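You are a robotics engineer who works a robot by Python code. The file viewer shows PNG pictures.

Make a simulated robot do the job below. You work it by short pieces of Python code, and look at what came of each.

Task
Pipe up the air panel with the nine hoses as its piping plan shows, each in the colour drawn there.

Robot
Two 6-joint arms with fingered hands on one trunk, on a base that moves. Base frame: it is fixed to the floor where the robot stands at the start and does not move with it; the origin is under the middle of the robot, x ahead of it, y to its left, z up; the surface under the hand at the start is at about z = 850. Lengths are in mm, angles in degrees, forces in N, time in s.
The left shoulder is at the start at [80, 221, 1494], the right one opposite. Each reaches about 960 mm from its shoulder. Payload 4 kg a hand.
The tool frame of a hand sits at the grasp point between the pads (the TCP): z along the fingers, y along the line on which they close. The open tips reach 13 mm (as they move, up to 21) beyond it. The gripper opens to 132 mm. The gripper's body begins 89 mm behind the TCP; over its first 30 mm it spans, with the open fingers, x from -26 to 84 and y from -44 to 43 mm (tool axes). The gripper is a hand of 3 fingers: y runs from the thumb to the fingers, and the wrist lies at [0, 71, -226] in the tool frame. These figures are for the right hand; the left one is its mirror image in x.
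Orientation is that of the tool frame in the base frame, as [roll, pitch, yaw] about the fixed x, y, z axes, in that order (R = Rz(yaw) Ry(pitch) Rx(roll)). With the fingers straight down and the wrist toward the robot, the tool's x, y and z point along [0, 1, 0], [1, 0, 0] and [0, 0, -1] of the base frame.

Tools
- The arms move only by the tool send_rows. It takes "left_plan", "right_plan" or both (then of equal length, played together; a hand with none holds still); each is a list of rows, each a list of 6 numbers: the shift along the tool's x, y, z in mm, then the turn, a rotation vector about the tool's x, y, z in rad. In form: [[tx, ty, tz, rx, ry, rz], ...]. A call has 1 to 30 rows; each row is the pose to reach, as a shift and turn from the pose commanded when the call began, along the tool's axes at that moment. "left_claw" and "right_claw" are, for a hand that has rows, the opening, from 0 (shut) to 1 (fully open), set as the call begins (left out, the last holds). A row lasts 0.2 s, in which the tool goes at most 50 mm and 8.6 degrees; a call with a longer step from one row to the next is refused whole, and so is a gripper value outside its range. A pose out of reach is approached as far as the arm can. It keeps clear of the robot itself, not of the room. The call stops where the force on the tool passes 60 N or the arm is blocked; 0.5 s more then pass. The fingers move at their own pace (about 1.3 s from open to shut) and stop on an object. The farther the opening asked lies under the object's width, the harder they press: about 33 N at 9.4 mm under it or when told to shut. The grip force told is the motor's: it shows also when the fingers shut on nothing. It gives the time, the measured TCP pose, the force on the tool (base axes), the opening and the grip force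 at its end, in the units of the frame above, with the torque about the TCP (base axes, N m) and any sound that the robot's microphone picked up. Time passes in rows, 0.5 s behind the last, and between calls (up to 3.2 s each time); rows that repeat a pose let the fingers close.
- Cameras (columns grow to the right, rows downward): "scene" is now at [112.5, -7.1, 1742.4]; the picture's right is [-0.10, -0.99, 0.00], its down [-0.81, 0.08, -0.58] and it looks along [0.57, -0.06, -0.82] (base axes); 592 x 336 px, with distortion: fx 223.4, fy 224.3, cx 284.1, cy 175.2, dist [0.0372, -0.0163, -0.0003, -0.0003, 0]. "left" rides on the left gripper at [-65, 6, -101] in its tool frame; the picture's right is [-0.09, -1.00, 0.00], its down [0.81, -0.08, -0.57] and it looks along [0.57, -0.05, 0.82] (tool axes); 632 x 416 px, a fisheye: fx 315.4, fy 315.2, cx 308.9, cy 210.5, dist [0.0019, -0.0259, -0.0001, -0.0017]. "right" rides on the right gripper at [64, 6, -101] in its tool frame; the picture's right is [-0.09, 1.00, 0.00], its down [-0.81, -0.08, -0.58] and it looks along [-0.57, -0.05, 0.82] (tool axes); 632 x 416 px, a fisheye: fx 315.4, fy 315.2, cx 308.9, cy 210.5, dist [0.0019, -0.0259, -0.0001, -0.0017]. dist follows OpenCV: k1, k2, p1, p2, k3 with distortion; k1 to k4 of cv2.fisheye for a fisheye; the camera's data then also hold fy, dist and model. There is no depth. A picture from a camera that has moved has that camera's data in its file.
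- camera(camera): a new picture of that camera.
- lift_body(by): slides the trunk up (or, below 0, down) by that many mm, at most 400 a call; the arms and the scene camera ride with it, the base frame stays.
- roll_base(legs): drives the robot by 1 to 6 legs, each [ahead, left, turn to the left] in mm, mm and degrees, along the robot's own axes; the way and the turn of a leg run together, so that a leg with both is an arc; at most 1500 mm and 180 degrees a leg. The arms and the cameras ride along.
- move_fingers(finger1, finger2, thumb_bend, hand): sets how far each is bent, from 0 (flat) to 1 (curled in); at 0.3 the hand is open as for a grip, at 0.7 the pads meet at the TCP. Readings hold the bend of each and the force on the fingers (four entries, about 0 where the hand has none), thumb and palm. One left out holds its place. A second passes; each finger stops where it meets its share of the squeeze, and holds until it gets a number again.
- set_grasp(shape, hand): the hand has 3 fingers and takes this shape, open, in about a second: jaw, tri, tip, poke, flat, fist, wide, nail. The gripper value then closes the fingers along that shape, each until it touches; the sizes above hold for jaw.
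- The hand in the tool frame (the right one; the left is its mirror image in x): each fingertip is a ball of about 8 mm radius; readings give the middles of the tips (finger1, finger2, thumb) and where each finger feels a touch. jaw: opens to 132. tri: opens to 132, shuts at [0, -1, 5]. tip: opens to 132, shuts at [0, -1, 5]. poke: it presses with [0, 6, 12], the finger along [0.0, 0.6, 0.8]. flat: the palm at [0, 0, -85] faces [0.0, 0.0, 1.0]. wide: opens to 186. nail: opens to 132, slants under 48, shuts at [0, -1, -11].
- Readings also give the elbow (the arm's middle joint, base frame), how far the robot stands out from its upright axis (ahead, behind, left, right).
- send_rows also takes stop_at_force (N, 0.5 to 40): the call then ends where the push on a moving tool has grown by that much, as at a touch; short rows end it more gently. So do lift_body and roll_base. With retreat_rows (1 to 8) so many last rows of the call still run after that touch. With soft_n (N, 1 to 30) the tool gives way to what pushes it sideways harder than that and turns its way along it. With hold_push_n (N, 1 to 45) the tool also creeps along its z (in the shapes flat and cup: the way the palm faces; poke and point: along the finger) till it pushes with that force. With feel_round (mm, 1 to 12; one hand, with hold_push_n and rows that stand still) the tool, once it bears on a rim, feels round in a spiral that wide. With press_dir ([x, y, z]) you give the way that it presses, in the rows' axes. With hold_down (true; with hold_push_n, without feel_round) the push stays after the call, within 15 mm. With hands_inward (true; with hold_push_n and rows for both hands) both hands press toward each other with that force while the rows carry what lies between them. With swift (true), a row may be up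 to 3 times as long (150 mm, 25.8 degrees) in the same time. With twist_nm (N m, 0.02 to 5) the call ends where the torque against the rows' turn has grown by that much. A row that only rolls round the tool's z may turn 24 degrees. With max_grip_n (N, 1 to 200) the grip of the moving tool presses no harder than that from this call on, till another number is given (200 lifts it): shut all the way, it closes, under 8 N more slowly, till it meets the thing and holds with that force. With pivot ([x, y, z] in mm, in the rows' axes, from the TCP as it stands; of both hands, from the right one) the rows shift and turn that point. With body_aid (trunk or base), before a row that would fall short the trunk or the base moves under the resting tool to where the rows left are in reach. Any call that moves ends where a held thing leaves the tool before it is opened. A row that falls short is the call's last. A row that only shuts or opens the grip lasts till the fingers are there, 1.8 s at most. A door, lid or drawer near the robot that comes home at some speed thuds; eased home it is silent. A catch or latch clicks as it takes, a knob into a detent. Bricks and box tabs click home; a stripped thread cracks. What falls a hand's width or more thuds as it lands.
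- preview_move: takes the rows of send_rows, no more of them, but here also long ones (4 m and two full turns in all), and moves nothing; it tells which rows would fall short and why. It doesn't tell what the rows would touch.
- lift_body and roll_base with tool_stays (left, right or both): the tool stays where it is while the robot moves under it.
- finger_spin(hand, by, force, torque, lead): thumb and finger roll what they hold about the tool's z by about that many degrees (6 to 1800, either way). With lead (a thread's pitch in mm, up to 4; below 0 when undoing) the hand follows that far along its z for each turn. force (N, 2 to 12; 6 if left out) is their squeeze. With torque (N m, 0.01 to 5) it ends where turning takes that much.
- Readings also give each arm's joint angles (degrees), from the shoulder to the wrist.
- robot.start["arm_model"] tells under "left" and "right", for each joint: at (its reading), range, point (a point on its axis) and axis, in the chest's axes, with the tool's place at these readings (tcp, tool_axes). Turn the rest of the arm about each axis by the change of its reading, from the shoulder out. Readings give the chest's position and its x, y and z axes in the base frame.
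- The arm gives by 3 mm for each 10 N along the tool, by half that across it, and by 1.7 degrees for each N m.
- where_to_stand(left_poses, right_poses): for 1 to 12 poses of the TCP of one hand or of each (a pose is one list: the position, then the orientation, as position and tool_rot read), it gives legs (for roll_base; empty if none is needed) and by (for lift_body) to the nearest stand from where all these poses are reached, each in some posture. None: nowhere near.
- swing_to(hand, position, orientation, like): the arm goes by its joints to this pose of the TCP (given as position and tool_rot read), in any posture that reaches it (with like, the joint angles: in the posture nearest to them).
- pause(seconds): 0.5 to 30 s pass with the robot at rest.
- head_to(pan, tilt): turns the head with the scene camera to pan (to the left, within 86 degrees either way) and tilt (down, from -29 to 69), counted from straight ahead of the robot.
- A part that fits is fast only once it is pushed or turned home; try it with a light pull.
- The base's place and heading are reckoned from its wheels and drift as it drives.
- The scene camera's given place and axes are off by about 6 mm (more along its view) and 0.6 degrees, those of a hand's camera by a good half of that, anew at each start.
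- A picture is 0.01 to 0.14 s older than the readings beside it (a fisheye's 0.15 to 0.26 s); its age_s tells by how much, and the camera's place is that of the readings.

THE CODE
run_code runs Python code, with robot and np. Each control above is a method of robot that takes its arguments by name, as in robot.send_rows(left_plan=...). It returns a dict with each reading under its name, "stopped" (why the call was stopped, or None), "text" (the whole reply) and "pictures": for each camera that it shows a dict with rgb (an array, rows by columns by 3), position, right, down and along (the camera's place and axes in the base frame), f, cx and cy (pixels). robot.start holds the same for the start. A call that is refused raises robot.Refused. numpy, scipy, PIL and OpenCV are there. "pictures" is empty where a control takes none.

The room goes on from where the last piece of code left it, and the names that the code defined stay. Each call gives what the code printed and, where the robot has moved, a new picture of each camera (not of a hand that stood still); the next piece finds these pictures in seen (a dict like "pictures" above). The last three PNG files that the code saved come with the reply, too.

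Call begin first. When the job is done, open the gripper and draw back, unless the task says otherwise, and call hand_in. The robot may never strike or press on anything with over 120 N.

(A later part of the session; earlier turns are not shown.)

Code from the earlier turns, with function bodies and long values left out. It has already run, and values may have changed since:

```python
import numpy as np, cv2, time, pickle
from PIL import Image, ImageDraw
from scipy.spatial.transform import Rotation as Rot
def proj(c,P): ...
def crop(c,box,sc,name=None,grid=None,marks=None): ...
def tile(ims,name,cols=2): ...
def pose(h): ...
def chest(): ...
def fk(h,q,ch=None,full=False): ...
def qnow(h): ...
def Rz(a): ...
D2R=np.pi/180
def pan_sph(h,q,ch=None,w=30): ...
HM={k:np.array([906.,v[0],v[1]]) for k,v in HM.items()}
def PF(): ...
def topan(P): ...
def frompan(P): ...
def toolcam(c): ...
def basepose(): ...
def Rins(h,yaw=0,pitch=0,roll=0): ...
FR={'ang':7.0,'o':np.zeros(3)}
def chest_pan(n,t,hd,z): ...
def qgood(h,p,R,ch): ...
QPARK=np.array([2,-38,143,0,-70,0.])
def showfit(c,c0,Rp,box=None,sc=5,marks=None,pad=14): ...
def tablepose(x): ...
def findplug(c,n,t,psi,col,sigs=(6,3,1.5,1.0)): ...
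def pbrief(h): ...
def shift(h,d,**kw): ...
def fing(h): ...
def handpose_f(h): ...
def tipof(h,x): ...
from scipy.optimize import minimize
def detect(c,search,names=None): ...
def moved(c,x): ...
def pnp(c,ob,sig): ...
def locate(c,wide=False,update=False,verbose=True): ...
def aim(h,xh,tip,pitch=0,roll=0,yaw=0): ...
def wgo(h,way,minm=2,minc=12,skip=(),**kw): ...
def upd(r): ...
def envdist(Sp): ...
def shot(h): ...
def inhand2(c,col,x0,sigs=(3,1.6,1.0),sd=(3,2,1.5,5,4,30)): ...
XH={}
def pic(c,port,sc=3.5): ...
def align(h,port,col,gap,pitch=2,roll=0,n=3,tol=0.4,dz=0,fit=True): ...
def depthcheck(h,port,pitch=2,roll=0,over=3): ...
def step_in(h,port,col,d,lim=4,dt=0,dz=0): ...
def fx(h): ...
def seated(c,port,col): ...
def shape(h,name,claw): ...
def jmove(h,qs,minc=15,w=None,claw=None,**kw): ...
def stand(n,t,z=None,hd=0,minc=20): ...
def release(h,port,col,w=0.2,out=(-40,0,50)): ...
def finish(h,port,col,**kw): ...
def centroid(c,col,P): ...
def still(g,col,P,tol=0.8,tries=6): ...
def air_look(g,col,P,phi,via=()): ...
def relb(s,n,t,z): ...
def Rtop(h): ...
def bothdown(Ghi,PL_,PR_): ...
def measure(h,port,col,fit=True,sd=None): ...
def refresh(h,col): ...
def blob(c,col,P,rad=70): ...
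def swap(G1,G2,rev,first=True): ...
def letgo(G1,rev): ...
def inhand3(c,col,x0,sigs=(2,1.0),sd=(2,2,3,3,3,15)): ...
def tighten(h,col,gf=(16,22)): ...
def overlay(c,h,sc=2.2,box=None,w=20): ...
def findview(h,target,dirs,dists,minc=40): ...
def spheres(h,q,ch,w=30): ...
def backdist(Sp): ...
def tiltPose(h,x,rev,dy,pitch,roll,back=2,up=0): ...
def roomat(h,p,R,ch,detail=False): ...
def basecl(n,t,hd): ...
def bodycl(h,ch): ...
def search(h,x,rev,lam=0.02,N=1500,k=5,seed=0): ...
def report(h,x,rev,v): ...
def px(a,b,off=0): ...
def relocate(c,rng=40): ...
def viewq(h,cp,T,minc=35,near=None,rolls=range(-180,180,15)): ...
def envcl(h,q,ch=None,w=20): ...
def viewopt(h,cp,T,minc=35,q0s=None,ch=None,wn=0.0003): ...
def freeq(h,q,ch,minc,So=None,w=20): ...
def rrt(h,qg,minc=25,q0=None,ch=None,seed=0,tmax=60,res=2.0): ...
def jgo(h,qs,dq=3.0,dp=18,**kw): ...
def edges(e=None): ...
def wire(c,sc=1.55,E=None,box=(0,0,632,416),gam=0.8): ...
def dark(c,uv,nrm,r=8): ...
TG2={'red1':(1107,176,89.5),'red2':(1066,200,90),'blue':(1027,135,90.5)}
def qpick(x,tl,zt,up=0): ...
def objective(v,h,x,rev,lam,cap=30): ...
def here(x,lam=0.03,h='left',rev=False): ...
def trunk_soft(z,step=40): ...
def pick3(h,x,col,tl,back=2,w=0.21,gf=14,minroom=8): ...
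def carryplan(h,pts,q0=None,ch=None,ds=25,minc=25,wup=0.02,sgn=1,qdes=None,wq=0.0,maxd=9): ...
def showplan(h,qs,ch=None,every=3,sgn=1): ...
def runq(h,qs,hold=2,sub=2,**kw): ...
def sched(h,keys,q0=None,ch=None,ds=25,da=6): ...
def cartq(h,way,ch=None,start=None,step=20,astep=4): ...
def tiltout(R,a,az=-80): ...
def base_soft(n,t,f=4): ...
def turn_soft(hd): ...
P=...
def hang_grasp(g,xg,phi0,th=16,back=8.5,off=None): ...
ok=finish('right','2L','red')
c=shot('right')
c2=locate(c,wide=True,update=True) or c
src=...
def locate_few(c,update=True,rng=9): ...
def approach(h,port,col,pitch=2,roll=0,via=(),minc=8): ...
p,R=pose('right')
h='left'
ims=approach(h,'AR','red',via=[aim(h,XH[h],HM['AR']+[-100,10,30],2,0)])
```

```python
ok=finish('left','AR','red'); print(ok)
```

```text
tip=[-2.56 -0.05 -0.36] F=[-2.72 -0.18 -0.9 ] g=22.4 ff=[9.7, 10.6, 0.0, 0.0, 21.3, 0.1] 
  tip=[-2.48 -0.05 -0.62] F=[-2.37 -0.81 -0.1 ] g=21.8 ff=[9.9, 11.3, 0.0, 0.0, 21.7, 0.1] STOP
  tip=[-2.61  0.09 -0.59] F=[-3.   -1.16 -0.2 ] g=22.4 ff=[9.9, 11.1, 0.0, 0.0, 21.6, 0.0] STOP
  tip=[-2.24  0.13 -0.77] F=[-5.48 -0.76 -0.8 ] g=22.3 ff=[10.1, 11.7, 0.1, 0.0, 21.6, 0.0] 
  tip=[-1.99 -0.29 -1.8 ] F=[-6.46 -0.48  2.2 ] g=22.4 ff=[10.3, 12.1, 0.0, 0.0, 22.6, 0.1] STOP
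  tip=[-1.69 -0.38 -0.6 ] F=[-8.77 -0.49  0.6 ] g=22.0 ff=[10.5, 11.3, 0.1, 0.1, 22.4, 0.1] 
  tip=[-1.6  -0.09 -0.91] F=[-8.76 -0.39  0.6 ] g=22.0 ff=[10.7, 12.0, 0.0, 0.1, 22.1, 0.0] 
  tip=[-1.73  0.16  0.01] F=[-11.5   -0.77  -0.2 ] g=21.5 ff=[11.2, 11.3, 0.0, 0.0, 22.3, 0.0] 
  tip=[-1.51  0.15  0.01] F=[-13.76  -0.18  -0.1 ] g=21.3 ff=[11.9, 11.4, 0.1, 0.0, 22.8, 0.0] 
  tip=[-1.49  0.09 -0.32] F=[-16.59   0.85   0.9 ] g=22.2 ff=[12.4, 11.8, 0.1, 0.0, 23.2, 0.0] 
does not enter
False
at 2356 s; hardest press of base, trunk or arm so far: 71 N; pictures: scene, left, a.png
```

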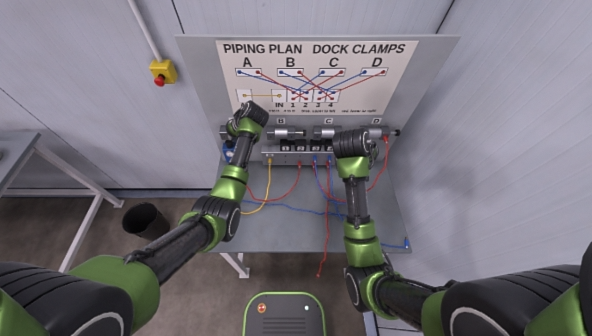

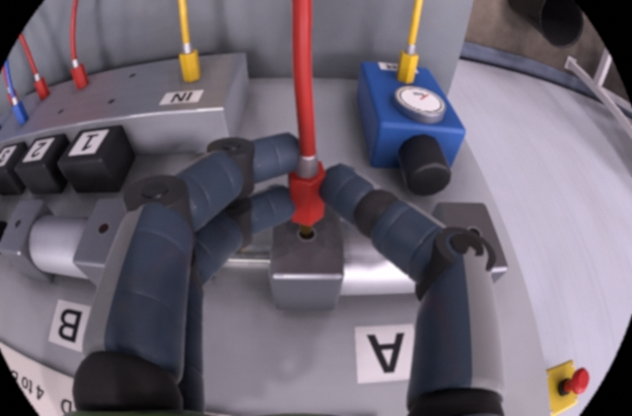

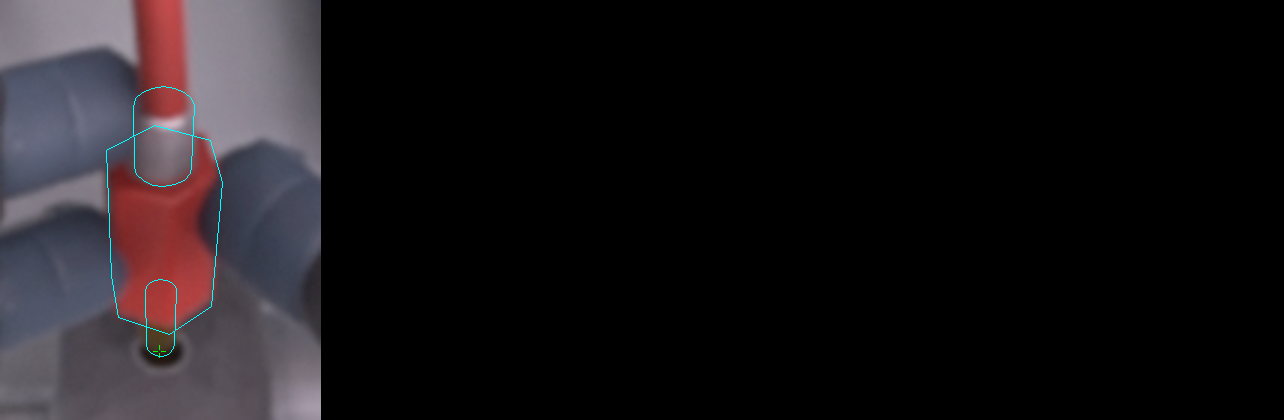

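```python
src='''
def push(h,port,col,fmax=29):
    ims=[]; c,e,a,_=measure(h,port,col,fit=False); snapped=False
    for i in range(16):
        d=e[0]; F=-fx(h)
        if d<1.2 and F>(2.2 if d<-1 else 5): print('does not enter, at',e); ims.append(pic(c,port,3)); return False,ims
        if d<-1.5: r,c,e=step_in(h,port,col,min(3.5,-d-0.5),lim=4,dt=-0.7*e[1],dz=-0.7*e[2])
        elif d<2.5 and not snapped:
            if F>8: print('does not enter'); ims.append(pic(c,port,3)); return False,ims
            r,c,e=step_in(h,port,col,3,lim=7,dt=-0.4*e[1]*(F<2),dz=-0.4*e[2]*(F<2))
        else:
            if F>fmax: print('too hard'); ims.append(pic(c,port,3)); return False,ims
            r,c,e=step_in(h,port,col,4,lim=None)
        if 'snap' in r['text'] or 'click' in r['text']: snapped=True; ims.append(pic(c,port,3)); break
    return snapped,ims
def pulltest(h,port,col):
    for i in range(6):
        if fx(h)>3.5: break
        r,c,e=step_in(h,port,col,float(np.clip((fx(h)-5)*0.42,-6,-1)),lim=None)
    ok=fx(h)>3.5 and e[0]>10.5; print('pull',round(fx(h),1),'depth',round(e[0],1),'held' if ok else 'NOT HELD')
    step_in(h,port,col,float(np.clip(fx(h)*0.45,0.5,4)),lim=None); return ok
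'''
open('lib52.py','w').write(src); exec(src)
step_in('left','AR','red',-12,lim=None)
c=shot('left'); ims=[]
for z in(-5.8,-7.8):
    x,e=inhand2(c,'red',[6.3+(-5.8-z)*.85,.45,z,4.2,-16.5,21],sd=(3,2,.03,5,6,30)); print(x,e,tipof('left',x)[0]); ims.append(showfit(toolcam(c),*handpose_f('left')(x),sc=6))
tile(ims,'a.png')
```

```text
tip=[-6.35  0.36  0.57] F=[-0.56 -0.66  0.3 ] g=21.6 ff=[10.6, 11.4, 0.1, 0.1, 22.4, 0.0] 
[  6.16   0.42  -5.8    4.28 -17.28  21.06] 0.06738683469846872 [31.04 -2.28 13.56]
[  7.47   0.56  -7.8    4.25 -16.27  19.4 ] 0.06323931715887778 [32.48 -2.42 15.12]
at 2359 s; hardest press of base, trunk or arm so far: 71 N; pictures: scene, left, a.png
```

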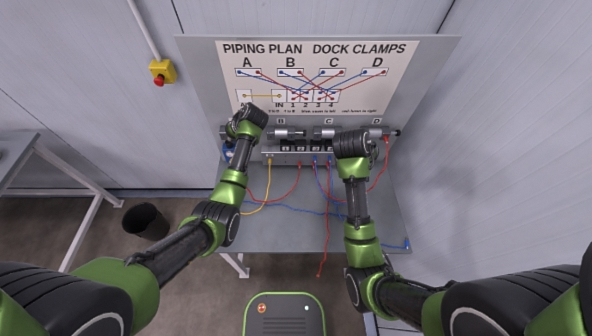

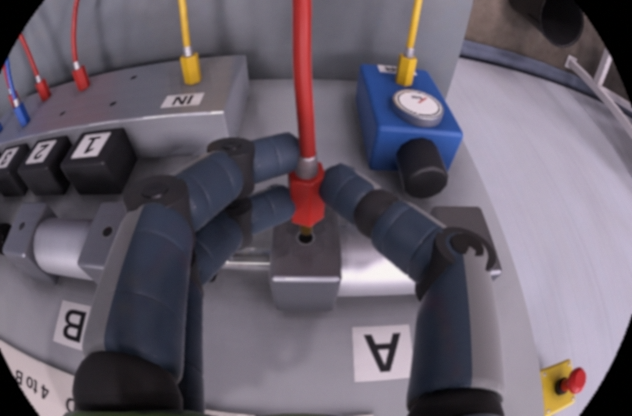

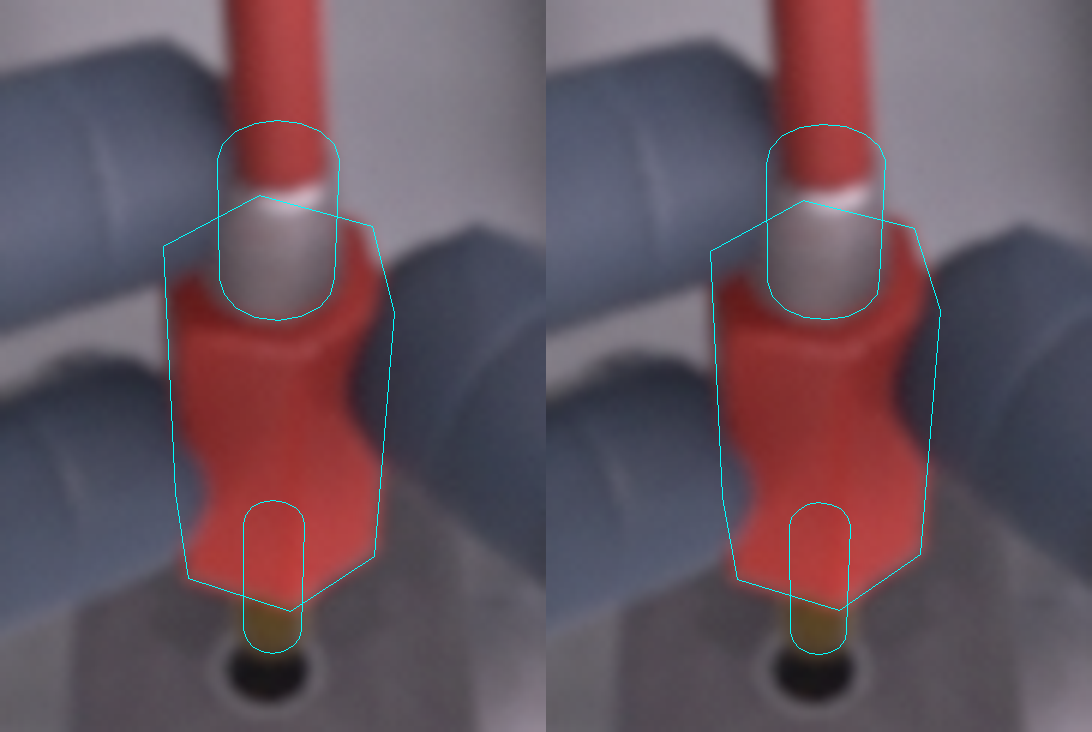

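```python
XH['left']=np.array([7.9,0.6,-8.4,4.25,-16.1,19.4])
c=align('left','AR','red',4,2,0,n=2,tol=0.5,dz=0.3,fit=False)
ok=finish('left','AR','red'); print(ok)
```

```text
align AR: err=[ 0.01  0.38 -1.61] yaw/pitch=[0.36 1.77] xh=[  7.9    0.6   -8.4    4.25 -16.1   19.4 ] e=0.00 holes=['BL', '1U']
  align AR: err=[ 0.32 -0.24  1.18] yaw/pitch=[-0.15  2.16] xh=[  7.9    0.6   -8.4    4.25 -16.1   19.4 ] e=0.00 holes=['BL', '1U']
  align AR: err=[-0.21 -0.34 -1.07] yaw/pitch=[-0.14  1.72] xh=[  7.9    0.6   -8.4    4.25 -16.1   19.4 ] e=0.00 holes=['BL', '1U']
  tip=[-1.84  0.36  0.41] F=[-0.94  0.78  0.2 ] g=21.6 ff=[10.5, 11.3, 0.0, 0.0, 22.4, 0.1] 
  tip=[-0.14 -0.01 -0.67] F=[-0.28  0.22  0.6 ] g=22.1 ff=[10.5, 11.3, 0.1, 0.0, 22.3, 0.1] 
  tip=[ 2.63  0.14 -0.06] F=[-1.17  0.4  -0.3 ] g=22.1 ff=[10.6, 11.0, 0.0, 0.0, 22.5, 0.1] 
  tip=[ 5.18  0.04 -0.27] F=[-5.92  1.29  0.9 ] g=22.2 ff=[11.2, 11.1, 0.1, 0.0, 22.9, 0.0] 
  tip=[ 8.2   0.09 -0.68] F=[-7.66 -0.38  1.7 ] g=21.5 ff=[11.1, 11.8, 0.1, 0.0, 23.2, 0.0] 
  tip=[10.2   0.43 -0.54] F=[-14.25  -0.04   1.6 ] g=21.9 ff=[11.9, 13.0, 0.0, 0.1, 23.1, 0.0] 
  >> heard: snap
  tip=[15.03  0.26  0.02] F=[-11.38  -0.48   0.1 ] g=22.1 ff=[12.0, 12.2, 0.0, 0.1, 22.7, 0.0] 
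  tip=[14.49 -0.13 -0.26] F=[4.14 1.57 1.4 ] g=21.9 ff=[9.9, 11.4, 0.0, 0.0, 23.2, 0.0] 
pull 4.1 depth 14.5 held
  tip=[14.64 -0.23 -0.21] F=[-2.1   1.37  0.5 ] g=21.6 ff=[10.6, 11.5, 0.1, 0.0, 23.1, 0.0] 
seat AR (array([ 0.95, 13.92]), 0.1526120256752287)
True
at 2379 s; hardest press of base, trunk or arm so far: 71 N; pictures: scene, left, a.png
```

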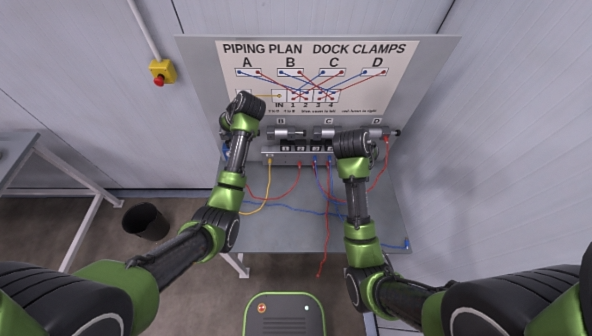

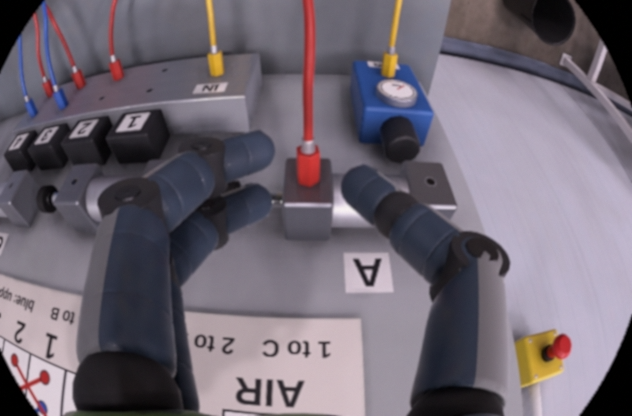

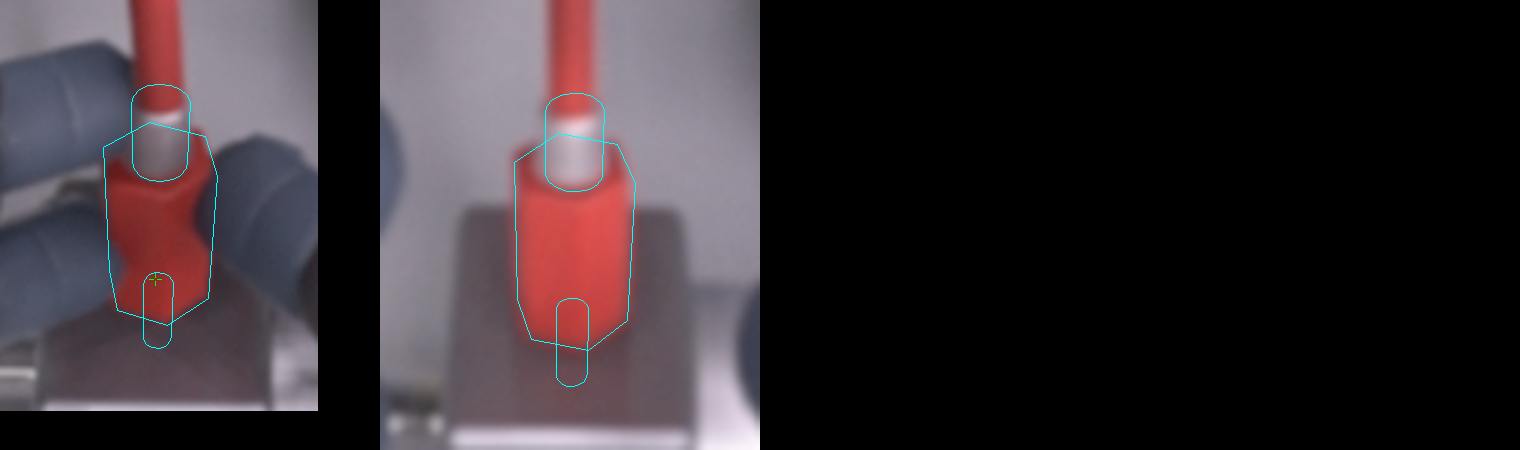

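```python
src=open('lib39.py').read().replace("(x[2]+th[2]+","(x[2]+1.0+th[2]+"); open('lib39.py','w').write(src); exec(src)
p,R=pose('left'); wgo('left',[(frompan([760,150,1200]),R)],step=30,quiet=True)
stand(0,0)
QRP=np.array([2,-20,135,0,-80,-60.])
shape('left','nail',0.2); shape('right','jaw',0.2)
jmove('right',[QRP],quiet=True); jmove('left',[QPARK],quiet=True)
TG2['red2']=(1066.3,200.3,90.3); TG2['blue']=(1028,136.5,90.5)
for lam in(0.03,0.08):
    out=search('left',TG2['red2'],False,lam=lam,N=1200,k=4)
    for f,v in out[:2]: print(lam,round(f,1),report('left',TG2['red2'],False,v))
```

```text
base None [ 7.96 -6.8   0.24]
0.03 -12.4 [ 607.  693.  -53. 1317.    8.    9.    4.] q=[  -7.   55.   32.   40. -108.   78.] m=7 {'wall': (20, 30), 'panel': (40, 16), 'parts': (52, 16), 'gusset': (16, 49), 'estop': (30, 62), 'conduit': (152, 62), 'table': (44, 1)} base=30 body=222
0.03 -12.1 [ 607.  688.  -54. 1335.   10.    9.    4.] q=[  -7.   53.   32.   40. -106.   78.] m=9 {'wall': (19, 30), 'panel': (40, 16), 'parts': (52, 16), 'gusset': (16, 49), 'estop': (26, 62), 'conduit': (148, 62), 'table': (44, 1)} base=31 body=218
0.08 -7.7 [ 602.  682.  -58. 1381.    2.    7.    3.] q=[  -2.   49.   32.   36. -106.   68.] m=9 {'wall': (25, 30), 'panel': (39, 16), 'parts': (51, 16), 'gusset': (13, 54), 'estop': (23, 62), 'conduit': (140, 62), 'table': (44, 1)} base=30 body=213
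0.08 -7.4 [ 607.  689.  -55. 1343.    3.    7.    3.] q=[  -6.   52.   34.   37. -108.   71.] m=7 {'wall': (26, 30), 'panel': (39, 16), 'parts': (51, 16), 'gusset': (12, 49), 'estop': (29, 62), 'conduit': (151, 62), 'table': (44, 1)} base=30 body=219
at 2395 s; hardest press of base, trunk or arm so far: 71 N; pictures: scene, right, left
```

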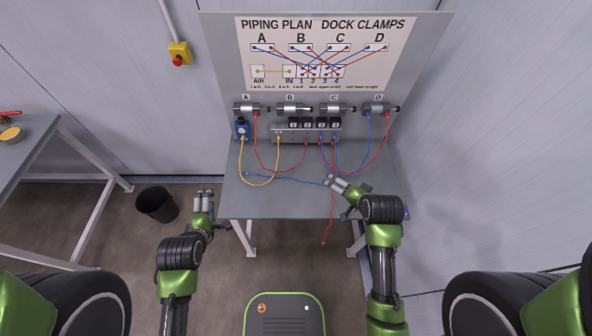

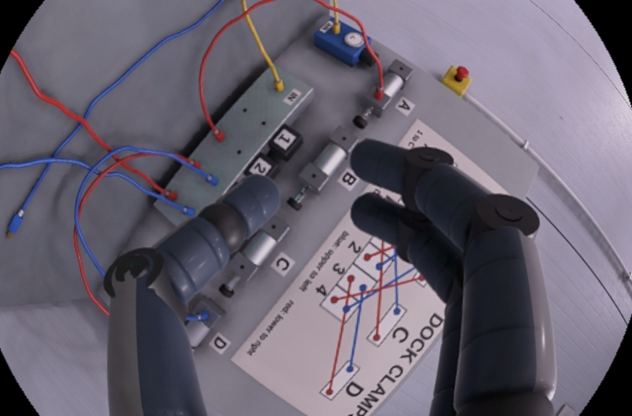

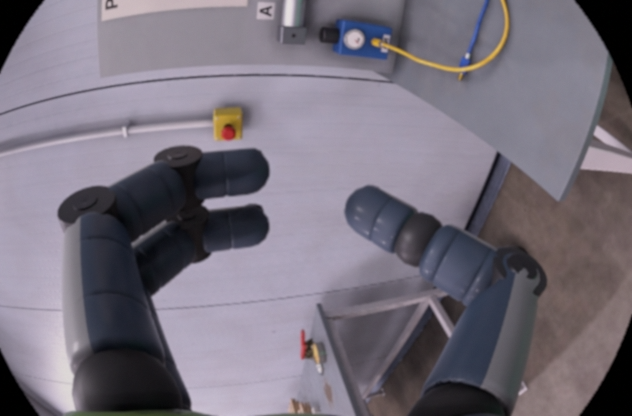

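```python
src='''
def side_locate(rng=40,back=True):
    T=frompan([906,-30,1040])
    b=findview('right',T,[(-1,0.5,0.5),(-1,0.3,0.45),(-1,0.7,0.5),(-1,0.3,0.6)],[340,380])
    b=[x for x in b if topan(fk('right',x[1])[0])[2]>1130]
    jmove('right',[b[0][1]],quiet=True,hold=4)
    c=shot('right'); c2=relocate(c,rng); print(pbrief('right'),basepose(),basecl(*basepose()))
    crop(c,[0,0,632,416],1.5,'a.png',marks=proj(c2 or c,frompan(np.array(list(HM.values())))))
    assert c2 is not None
    if back: jmove('right',[QRP],quiet=True)
'''
open('lib53.py','w').write(src); exec(src)
stand(0,670); stand(380,680); stand(380,680,hd=-59)
side_locate()
```

```text
base None [  6.65 653.59  -0.56]
base None [374.97 680.64  -0.56]
base None [378.54 677.73 -58.56]
coarse (np.int64(5), array([10.61, 19.69,  0.19, -0.05,  0.02,  1.25]))
locate ['BL', 'BR', '1U', '2U', '1L'] x [-0.06 -0.1   0.2  -0.05  0.02  0.03] err 0.1
right pan=[ 688.9    56.32 1140.38] F=[ 0.51  0.07 -0.4 ] w=27.1 g=0.0 stop=None [376.41 689.56 -57.28] 120.61863616365804
at 2413 s; hardest press of base, trunk or arm so far: 71 N; pictures: scene, right, left, a.png
```

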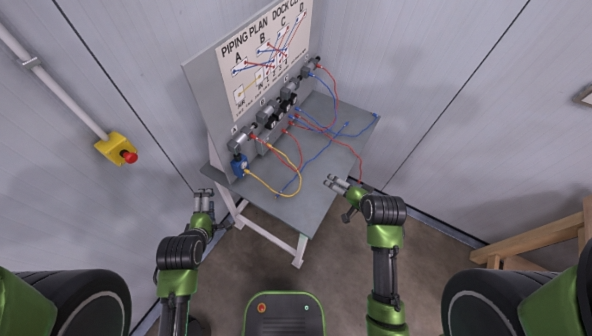

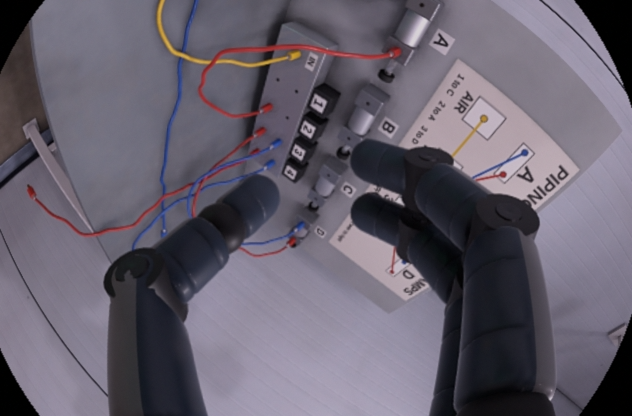

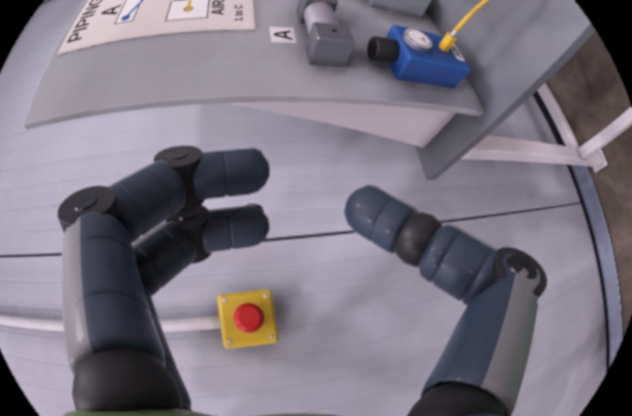

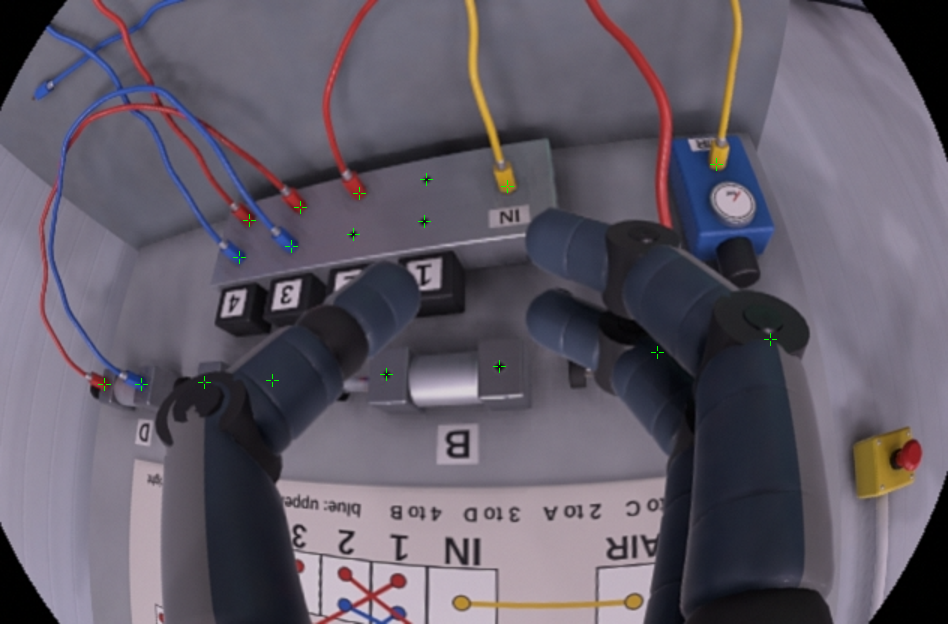

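```python
print(basecl(590,686,-59))
stand(590,686,hd=-59)
side_locate(18,back=False)
QRH=np.array([12,-18,143,0,-40,-60.]); print(topan(fk('right',QRH)[0]))
jmove('right',[QRH],quiet=True)
u=here(np.array(TG2['red2']),0.05)
```

```text
34.52736383903783
base None [582.32 683.7  -58.98]
coarse (np.int64(6), array([ 5.63,  1.24, -0.2 , -0.08,  0.  , -0.23]))
locate ['AL', 'BL', 'BR', '1U', '2U', '1L'] x [-0.01  0.   -0.19 -0.08 -0.   -0.  ] err 0.27
right pan=[ 725.6    24.45 1147.78] F=[-0.65  0.84  0.3 ] w=27.1 g=0.1 stop=None [590.63 685.16 -59.11] 33.824050987337046
[ 658.97  109.73 1403.98]
  here: [ 591.  685.  -59. 1366.    8.    9.    4.] q=[   0.   50.   32.   39. -106.   73.] m=9 {'wall': (19, 30), 'panel': (40, 16), 'parts': (52, 16), 'gusset': (16, 54), 'estop': (27, 62), 'conduit': (146, 62), 'table': (44, 1)} base=34 body=215
at 2423 s; hardest press of base, trunk or arm so far: 71 N; pictures: scene, right, left, a.png
```

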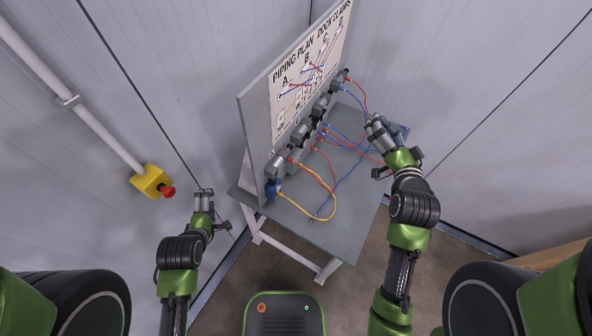

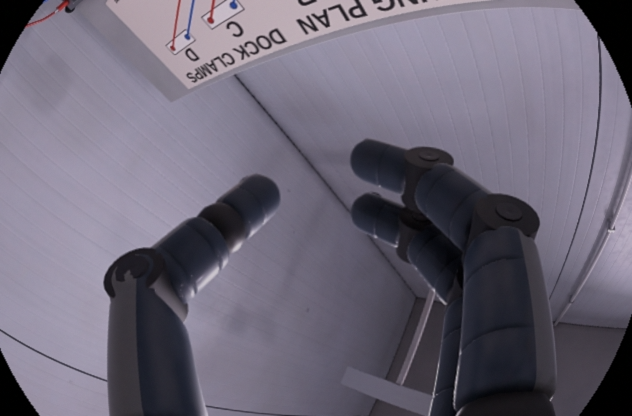

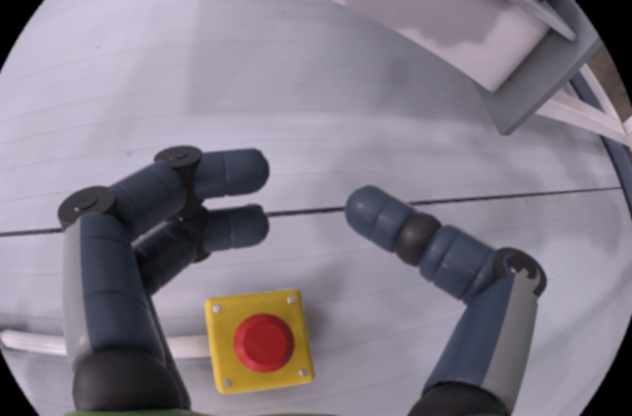

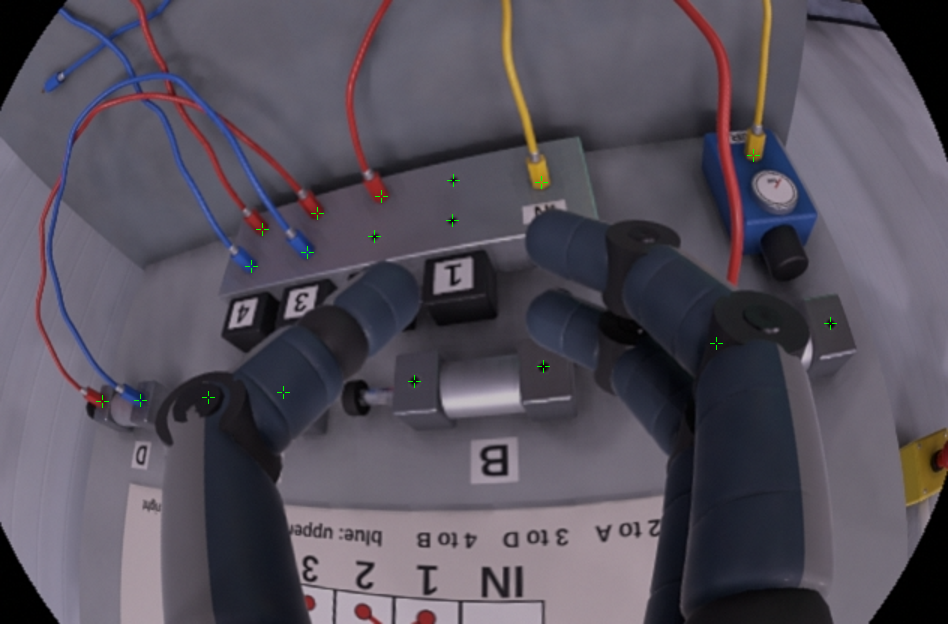

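```python
x=np.array(TG2['red2']); tl=(7,8,4); zt=1362
qs=qpick(x,tl,zt); print(np.round(qs),envcl('left',qnow('left')))
for z in(1584,1500,1430,1400,zt):
    ch=chest_pan(*basepose(),z); D=backdist(pan_sph('left',qs,ch,20)); Dr=envdist(pan_sph('right',qnow('right'),ch,20)); print(z,{k:round(v.min()) for k,v in D.items()},'right',round(min(v.min() for v in Dr.values())))
ps,Rs=fk('left',qs); 
up=cartq('left',[(frompan([1085,180,1150]),tiltout(Rs,18)),(frompan([1100,170,1260]),tiltout(Rs,38))],start=(ps,Rs)); showplan('left',up,every=2)
P=rrt('left',up[-1],minc=22); print([np.round(a) for a in P])
```

```text
[   0.   49.   35.   39. -107.   73.] (np.float64(66.36158517889797), 'estop', 8)
1584 {'wall': 20, 'panel': 40, 'parts': 52, 'gusset': 35, 'estop': 77, 'conduit': 125, 'table': 263} right 268
1500 {'wall': 20, 'panel': 40, 'parts': 52, 'gusset': 22, 'estop': 40, 'conduit': 125, 'table': 179} right 268
1430 {'wall': 20, 'panel': 40, 'parts': 52, 'gusset': 16, 'estop': 25, 'conduit': 129, 'table': 109} right 238
1400 {'wall': 20, 'panel': 40, 'parts': 52, 'gusset': 14, 'estop': 25, 'conduit': 137, 'table': 79} right 220
1362 {'wall': 20, 'panel': 40, 'parts': 52, 'gusset': 13, 'estop': 33, 'conduit': 153, 'table': 41} right 193
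[1068.  195. 1088.] [   1.   46.   44.   40. -109.   74.] fwd [-0.13  0.99  0.07] 19 wall
[1076.  187. 1119.] [   2.   42.   56.   43. -111.   75.] fwd [-0.13  0.99 -0.06] 16 wall
[1085.  179. 1150.] [   3.   40.   65.   46. -112.   74.] fwd [-0.13  0.97 -0.18] 12 wall
[1089.  176. 1187.] [   5.   38.   74.   50. -112.   74.] fwd [-0.12  0.95 -0.3 ] 11 wall
[1094.  173. 1224.] [   6.   37.   81.   53. -112.   74.] fwd [-0.11  0.91 -0.41] 11 wall
[1099.  169. 1261.] [   7.   36.   86.   56. -111.   74.] fwd [-0.1   0.85 -0.51] 10 wall
least (np.float64(9.584769889605923), 'wall', 30) 11
Traceback (most recent call last):
  File "code227", line 7, in <module>
    P=rrt('left',up[-1],minc=22); print([np.round(a) for a in P])
AssertionError: ('goal', (np.float64(9.584769889605923), 'wall', 30))
at 2423 s; hardest press of base, trunk or arm so far: 71 N; pictures: none, as the robot has not moved
```

```python
src='''
def liftkeys(qs,ch=None,zs=(1150,1270)):
    ch=chest() if ch is None else ch; ps,Rs=fk('left',qs,ch); P0=topan(ps); keys=[]; xprev=np.zeros(5)
    for k,z in enumerate(zs):
        def mk(x): return frompan([P0[0]+x[0],P0[1]+x[1],z]),Rot.from_rotvec(PF()@x[2:]*D2R).as_matrix()@Rs
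        def f(x):
            q,m=qgood('left',*mk(x),ch)
            if q is None: return 500
            return -min(envcl('left',q,ch)[0],32)+2*max(0,9-m)+max(0,(45,70)[k]-q[2])+0.002*((x-xprev)**2*[1,1,3,3,3]).sum()
        x0=xprev+[5,-10,-15,0,0]
        o=minimize(f,x0,method='Nelder-Mead',options=dict(initial_simplex=np.vstack([x0,x0+np.diag([10,10,5,5,5.])]),maxfev=600)); xprev=o.x; keys.append(mk(o.x))
    return cartq('left',keys,ch,start=(ps,Rs))
'''
open('lib54.py','w').write(src); exec(src)
up=liftkeys(qs); showplan('left',up,every=2)
P=rrt('left',up[-1],minc=22); print([np.round(a) for a in P])
```

```text
[1064.  198. 1085.] [   1.   45.   44.   41. -108.   77.] fwd [-0.18  0.98  0.1 ] 23 wall
[1063.  194. 1111.] [   1.   41.   57.   44. -108.   85.] fwd [-0.27  0.96  0.03] 27 wall
[1063.  191. 1137.] [   2.   37.   67.   46. -107.   91.] fwd [-0.37  0.93 -0.03] 33 wall
[1063.  188. 1168.] [   2.   36.   75.   48. -106.   97.] fwd [-0.43  0.9  -0.08] 37 wall
[1063.  187. 1202.] [   3.   36.   81.   50. -107.  101.] fwd [-0.47  0.87 -0.12] 39 wall
[1062.  185. 1236.] [   3.   36.   86.   52. -106.  106.] fwd [-0.52  0.84 -0.16] 41 wall
[1062.  184. 1271.] [   4.   36.   90.   53. -106.  110.] fwd [-0.56  0.81 -0.19] 44 panel
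least (np.float64(22.61611696680575), 'wall', 30) 13
[array([  6.,  37., 107.,  48., -94.,  99.]), array([   4.,   36.,   90.,   53., -106.,  110.])]
at 2423 s; hardest press of base, trunk or arm so far: 71 N; pictures: none, as the robot has not moved
```

```python
jgo('left',P,dq=2,dp=12,stop_at_force=4)
runq('left',up[::-1][1:]+[qs],sub=2,stop_at_force=4)
c=shot('left'); wire(c,2).save('a.png'); print(envcl('left',qnow('left')))
for nm,col in(('red2','red'),('blue','blue')): print(nm,findplug(c,*TG2[nm],col))
```

```text
left pan=[1068.48  194.4  1068.38] F=[0.9  0.04 0.  ] w=26.5 g=0.0 stop=None
(np.float64(19.71795288591511), 'wall', 30)
red2 (array([1065.6 ,  200.18,   90.12]), 0.10371924824900682)
blue (array([1027.21,  136.41,   89.68]), 0.11542704808275081)
at 2457 s; hardest press of base, trunk or arm so far: 71 N; pictures: scene, left, a.png
```

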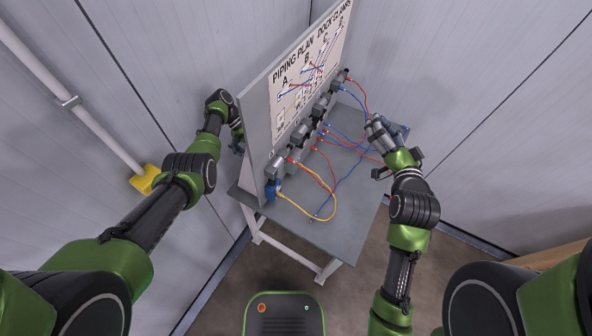

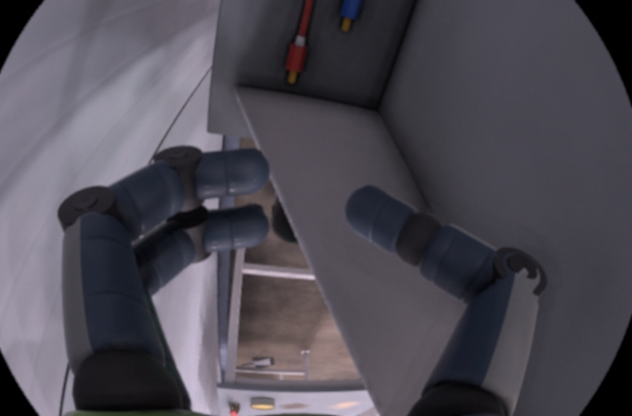

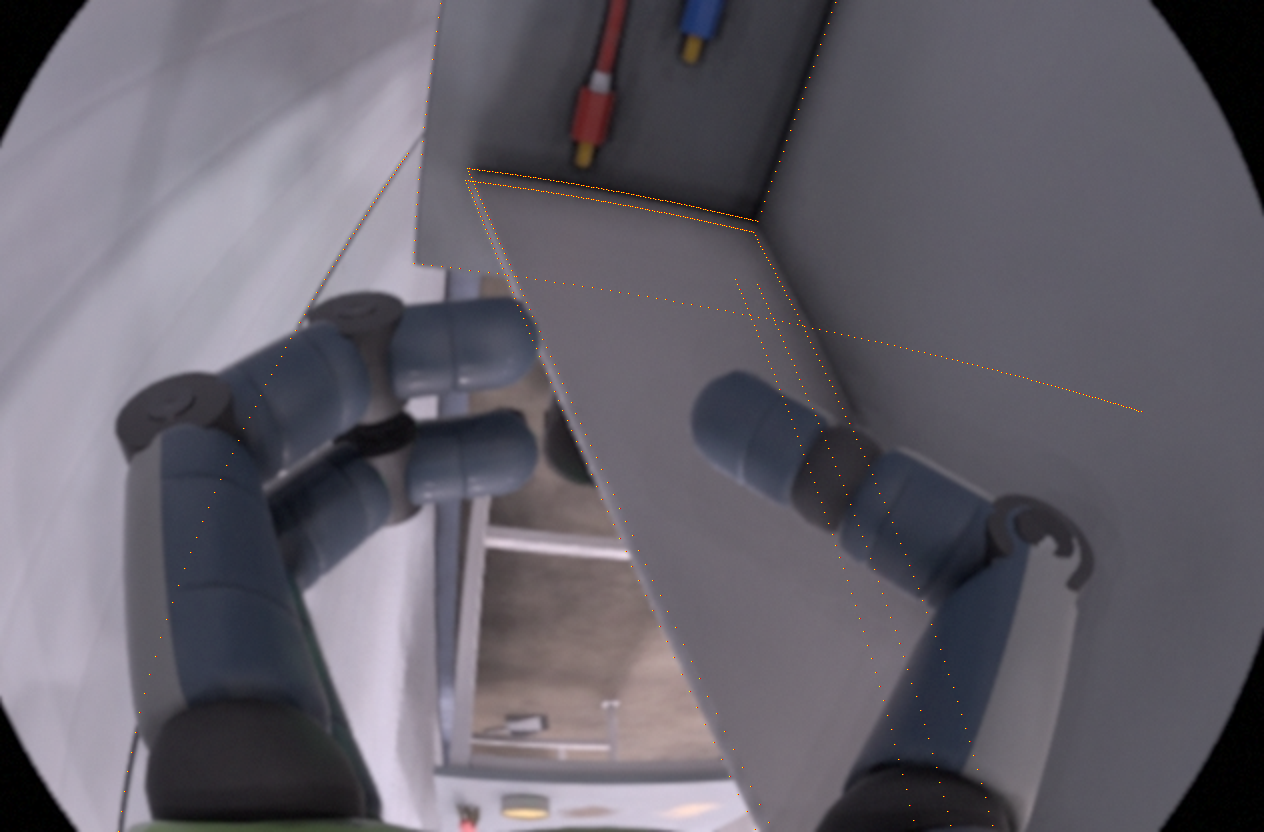

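```python
trunk_soft(zt+42)
c=shot('left'); x,e=findplug(c,*TG2['red2'],'red'); print(x,e); showfit(c,*tablepose(x),sc=4).save('a.png')
shift('left',[0,0,25],step=7,quiet=True); trunk_soft(zt,22)
```

```text
trunk 1541.7 [1068.  195. 1030.] (np.float64(18.964541347848353), 'wall', 30)
  trunk 1502.2 [1069.  194.  988.] (np.float64(18.547646434310764), 'wall', 30)
  trunk 1461.0 [1067.  194.  949.] (np.float64(19.545757635771906), 'wall', 30)
  trunk 1421.9 [1070.  195.  910.] (np.float64(15.026645142547828), 'gusset', 49)
  trunk 1402.7 [1069.  195.  891.] (np.float64(14.064957058821719), 'gusset', 49)
[1065.99  200.17   90.19] 0.08950190670487598
  trunk 1381.4 [1068.  194.  895.] (np.float64(16.499593034982976), 'gusset', 49)
  trunk 1363.0 [1068.  194.  875.] (np.float64(14.809660147294409), 'gusset', 49)
at 2476 s; hardest press of base, trunk or arm so far: 71 N; pictures: scene, right, left, a.png
```

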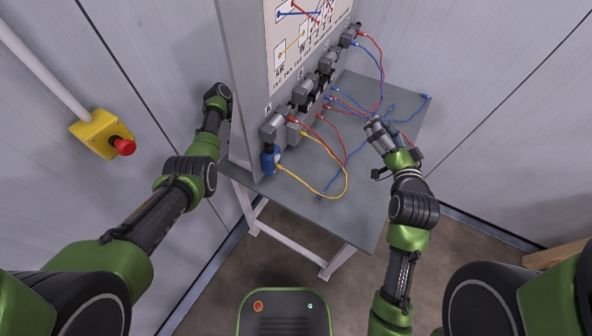

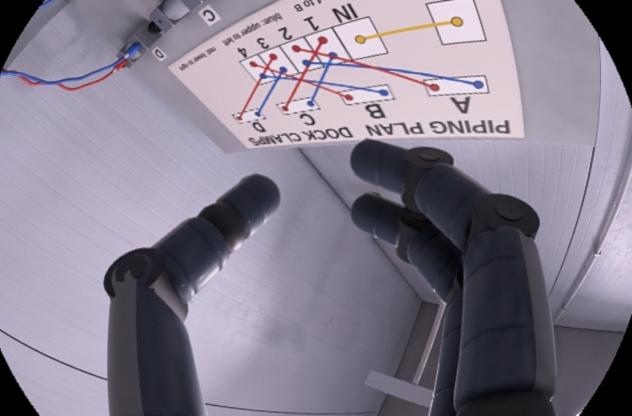

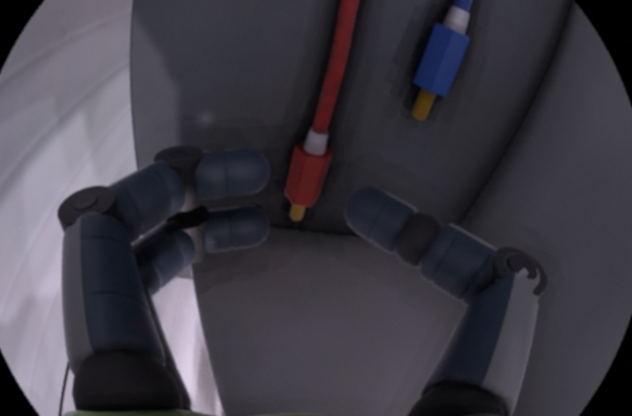

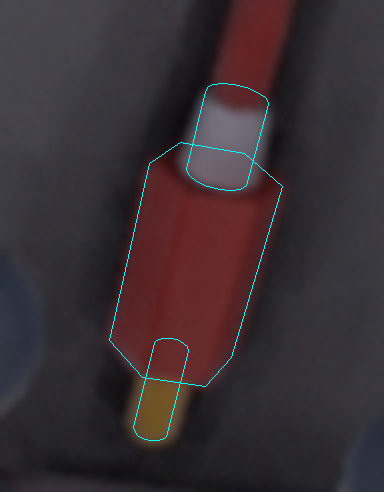

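```python
im=pick3('left',x,'red',tl,back=2); im.save('a.png')
```

```text
plug [1065.13  200.43   90.17] 0.091
[   0.   49.   34.   39. -107.   73.] 8 {'wall': (22, 30), 'panel': (39, 16), 'parts': (51, 16), 'gusset': (12, 54), 'estop': (33, 62), 'conduit': (153, 62), 'table': (42, 1)}
touch z 849.7 expected 851.8 [[-16.2, 16.1, -2.5], None, None]
 shut tips=[[-12.0, 12.5, -11.0], [11.6, 12.7, -10.7], [0.1, -14.9, -12.6]] ff=[3.1, 3.0, 0.0, 0.1, 5.2, 0.0] touch=[[-13.4, 8.8, -7.6], [11.0, 7.3, -6.5], [-0.8, -7.9, -10.3]]
 lifted tips=[[-12.1, 12.2, -11.2], [12.5, 12.1, -10.9], [0.3, -11.5, -12.0]] ff=[1.8, 1.7, 0.0, 0.1, 3.4, 0.0] touch=[[-9.1, 6.5, -4.6], [12.7, 7.3, -4.7], [0.3, -6.1, -9.0]]
left pan=[1063.84  200.3   862.38] F=[-0.04  1.    0.3 ] w=6.6 g=14.1 stop=None tips=[[-12.2, 12.0, -11.0], [11.3, 11.9, -9.6], [0.5, -11.3, -12.4]] ff=[7.1, 6.0, 0.0, 0.0, 12.3, 0.1] touch=[[-9.2, 7.1, -4.0], [12.0, 6.4, -3.7], [-0.9, -5.9, -9.1]]
in hand [ 1.28  0.98  4.81 -0.14 -0.71  3.21] 0.101
at 2488 s; hardest press of base, trunk or arm so far: 71 N; pictures: scene, left, a.png
```

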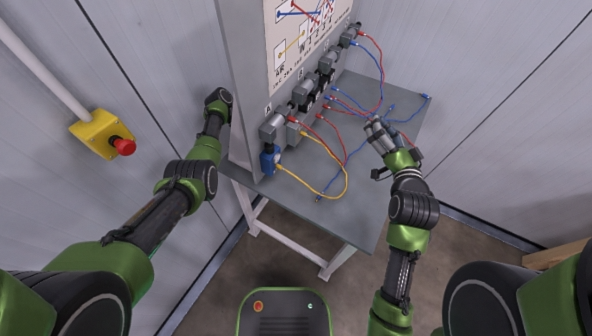

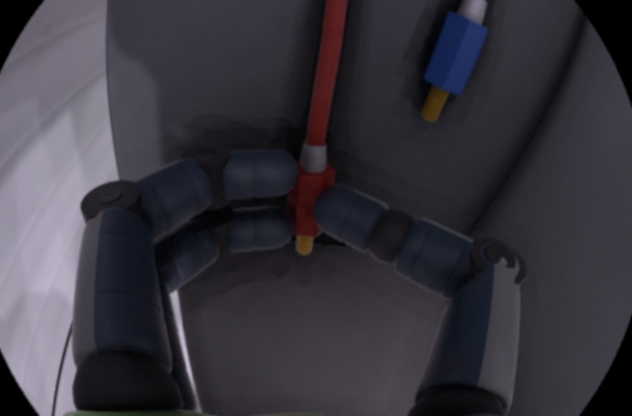

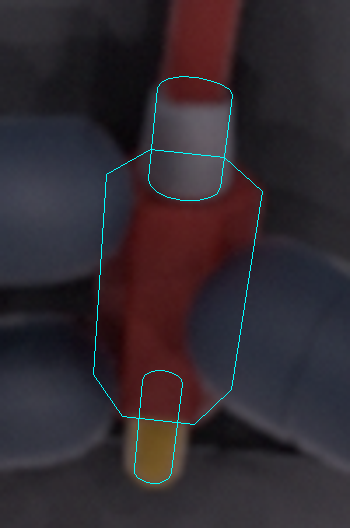

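```python
trunk_soft(1584,75)
qa=liftkeys(qnow('left'))
qb=sched('left',[(1095,180,1320,40,-90,75),(1120,175,1380,20,-75,30),(1120,175,1460,-15,-75,-45),(1120,190,1550,-45,-85,-100),(1130,200,1620,-50,-90,-115)],q0=qa[-1])
qc=sched('left',[(1140,305,1620,-50,-96,-118)],q0=qb[-1]); showplan('left',qa+qb+qc,every=4)
```

```text
trunk 1435.3 [1064.  200.  935.] (np.float64(12.335743669000546), 'gusset', 49)
  trunk 1512.8 [1064.  202. 1011.] (np.float64(18.764466993897766), 'gusset', 7)
  trunk 1579.9 [1064.  201. 1081.] (np.float64(24.52725776265197), 'wall', 30)
  trunk 1586.9 [1065.  199. 1087.] (np.float64(24.16293419388103), 'wall', 30)
[1061.  200. 1099.] [   1.   44.   48.   41. -111.   80.] fwd [-0.17  0.98  0.11] 25 wall
[1061.  192. 1140.] [   2.   37.   68.   46. -107.   92.] fwd [-0.37  0.93 -0.02] 32 wall
[1060.  187. 1202.] [   3.   35.   80.   51. -107.  102.] fwd [-0.48  0.87 -0.09] 35 wall
[1058.  184. 1271.] [   4.   36.   89.   56. -106.  112.] fwd [-0.57  0.81 -0.14] 37 wall
[1079.  182. 1299.] [  3.  26. 108.  47. -97.  91.] fwd [-0.38  0.69 -0.62] 44 panel
[1098.  179. 1328.] [  2.  19. 116.  38. -88.  69.] fwd [-0.05  0.56 -0.83] 32 panel
[1111.  177. 1358.] [  0.  15. 119.  28. -81.  47.] fwd [ 0.36  0.48 -0.8 ] 28 panel
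[1120.  175. 1386.] [ -1.  13. 120.  17. -75.  24.] fwd [ 0.71  0.46 -0.54] 33 panel
[1120.  175. 1411.] [ -1.  14. 121.   7. -75.   1.] fwd [ 0.89  0.44 -0.1 ] 30 panel
[1120.  175. 1435.] [ -1.  15. 122.  -4. -75. -22.] fwd [0.85 0.36 0.38] 44 panel
[1120.  175. 1460.] [ -1.  19. 123. -15. -75. -45.] fwd [0.62 0.2  0.76] 64 wall
[1120.  181. 1496.] [ -4.  25. 126. -27. -79. -67.] fwd [ 0.31 -0.02  0.95] 56 wall
[1120.  187. 1532.] [ -8.  32. 125. -39. -83. -89.] fwd [ 0.05 -0.28  0.96] 58 wall
[1127.  197. 1597.] [ -11.   44.  122.  -48.  -88. -110.] fwd [-0.08 -0.51  0.86] 59 wall
[1136.  263. 1620.] [  -8.   45.  131.  -50.  -94. -117.] fwd [-0.06 -0.51  0.86] 53 wall
[1140.  305. 1620.] [  -6.   43.  137.  -50.  -96. -118.] fwd [-0.04 -0.47  0.88] 51 wall
least (np.float64(24.73653679332756), 'wall', 30) 59
at 2505 s; hardest press of base, trunk or arm so far: 71 N; pictures: scene, right, left
```

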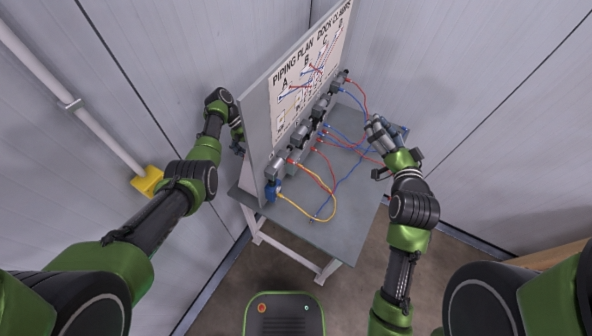

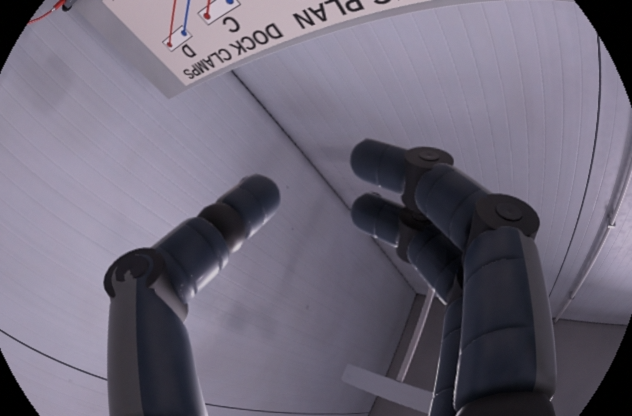

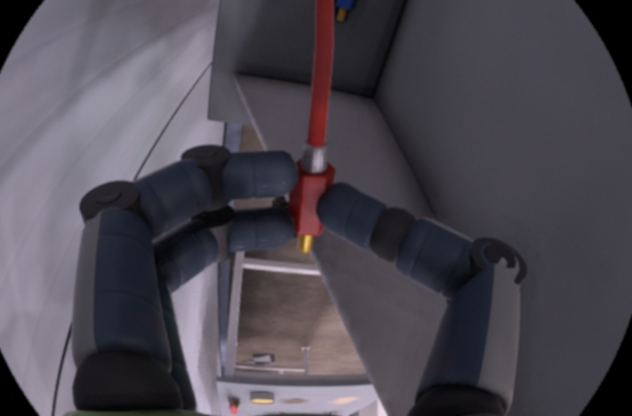

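```python
runq('left',qa,sub=2,stop_at_force=4); c1=shot('left')
runq('left',qb,sub=2,stop_at_force=4); print(fing('left'))
runq('left',qc,sub=3,stop_at_force=4)
jmove('right',[QRP],quiet=True)
base_soft(520,735); base_soft(130,735); Image.fromarray(c1['rgb']).save('a.png')
```

```text
left pan=[1062.62  181.04 1267.48] F=[ 0.51  0.17 -0.5 ] w=6.3 g=14.0 stop=None
left pan=[1131.87  198.72 1620.88] F=[ 0.49 -0.13 -1.  ] w=1.2 g=13.8 stop=None
tips=[[-12.2, 3.1, -14.1], [11.5, 11.5, -10.1], [-0.1, -9.8, -12.0]] ff=[0.2, 12.1, 0.0, 0.0, 11.7, 0.1] touch=[None, [6.6, 7.0, -3.3], [2.1, -5.5, -8.0]]
left pan=[1143.05  301.22 1614.78] F=[-0.57  0.54 -0.7 ] w=1.2 g=14.1 stop=None
base None [519.02 731.86 -59.11] left pan=[1073.28  346.8  1615.88] F=[ 0.32  0.28 -0.8 ] w=1.2 g=13.4 stop=None
base None [133.58 732.13 -59.71] left pan=[ 680.6   345.12 1615.78] F=[-0.22 -0.29 -0.8 ] w=1.2 g=14.3 stop=None
at 2551 s; hardest press of base, trunk or arm so far: 71 N; pictures: scene, right, left, a.png
```

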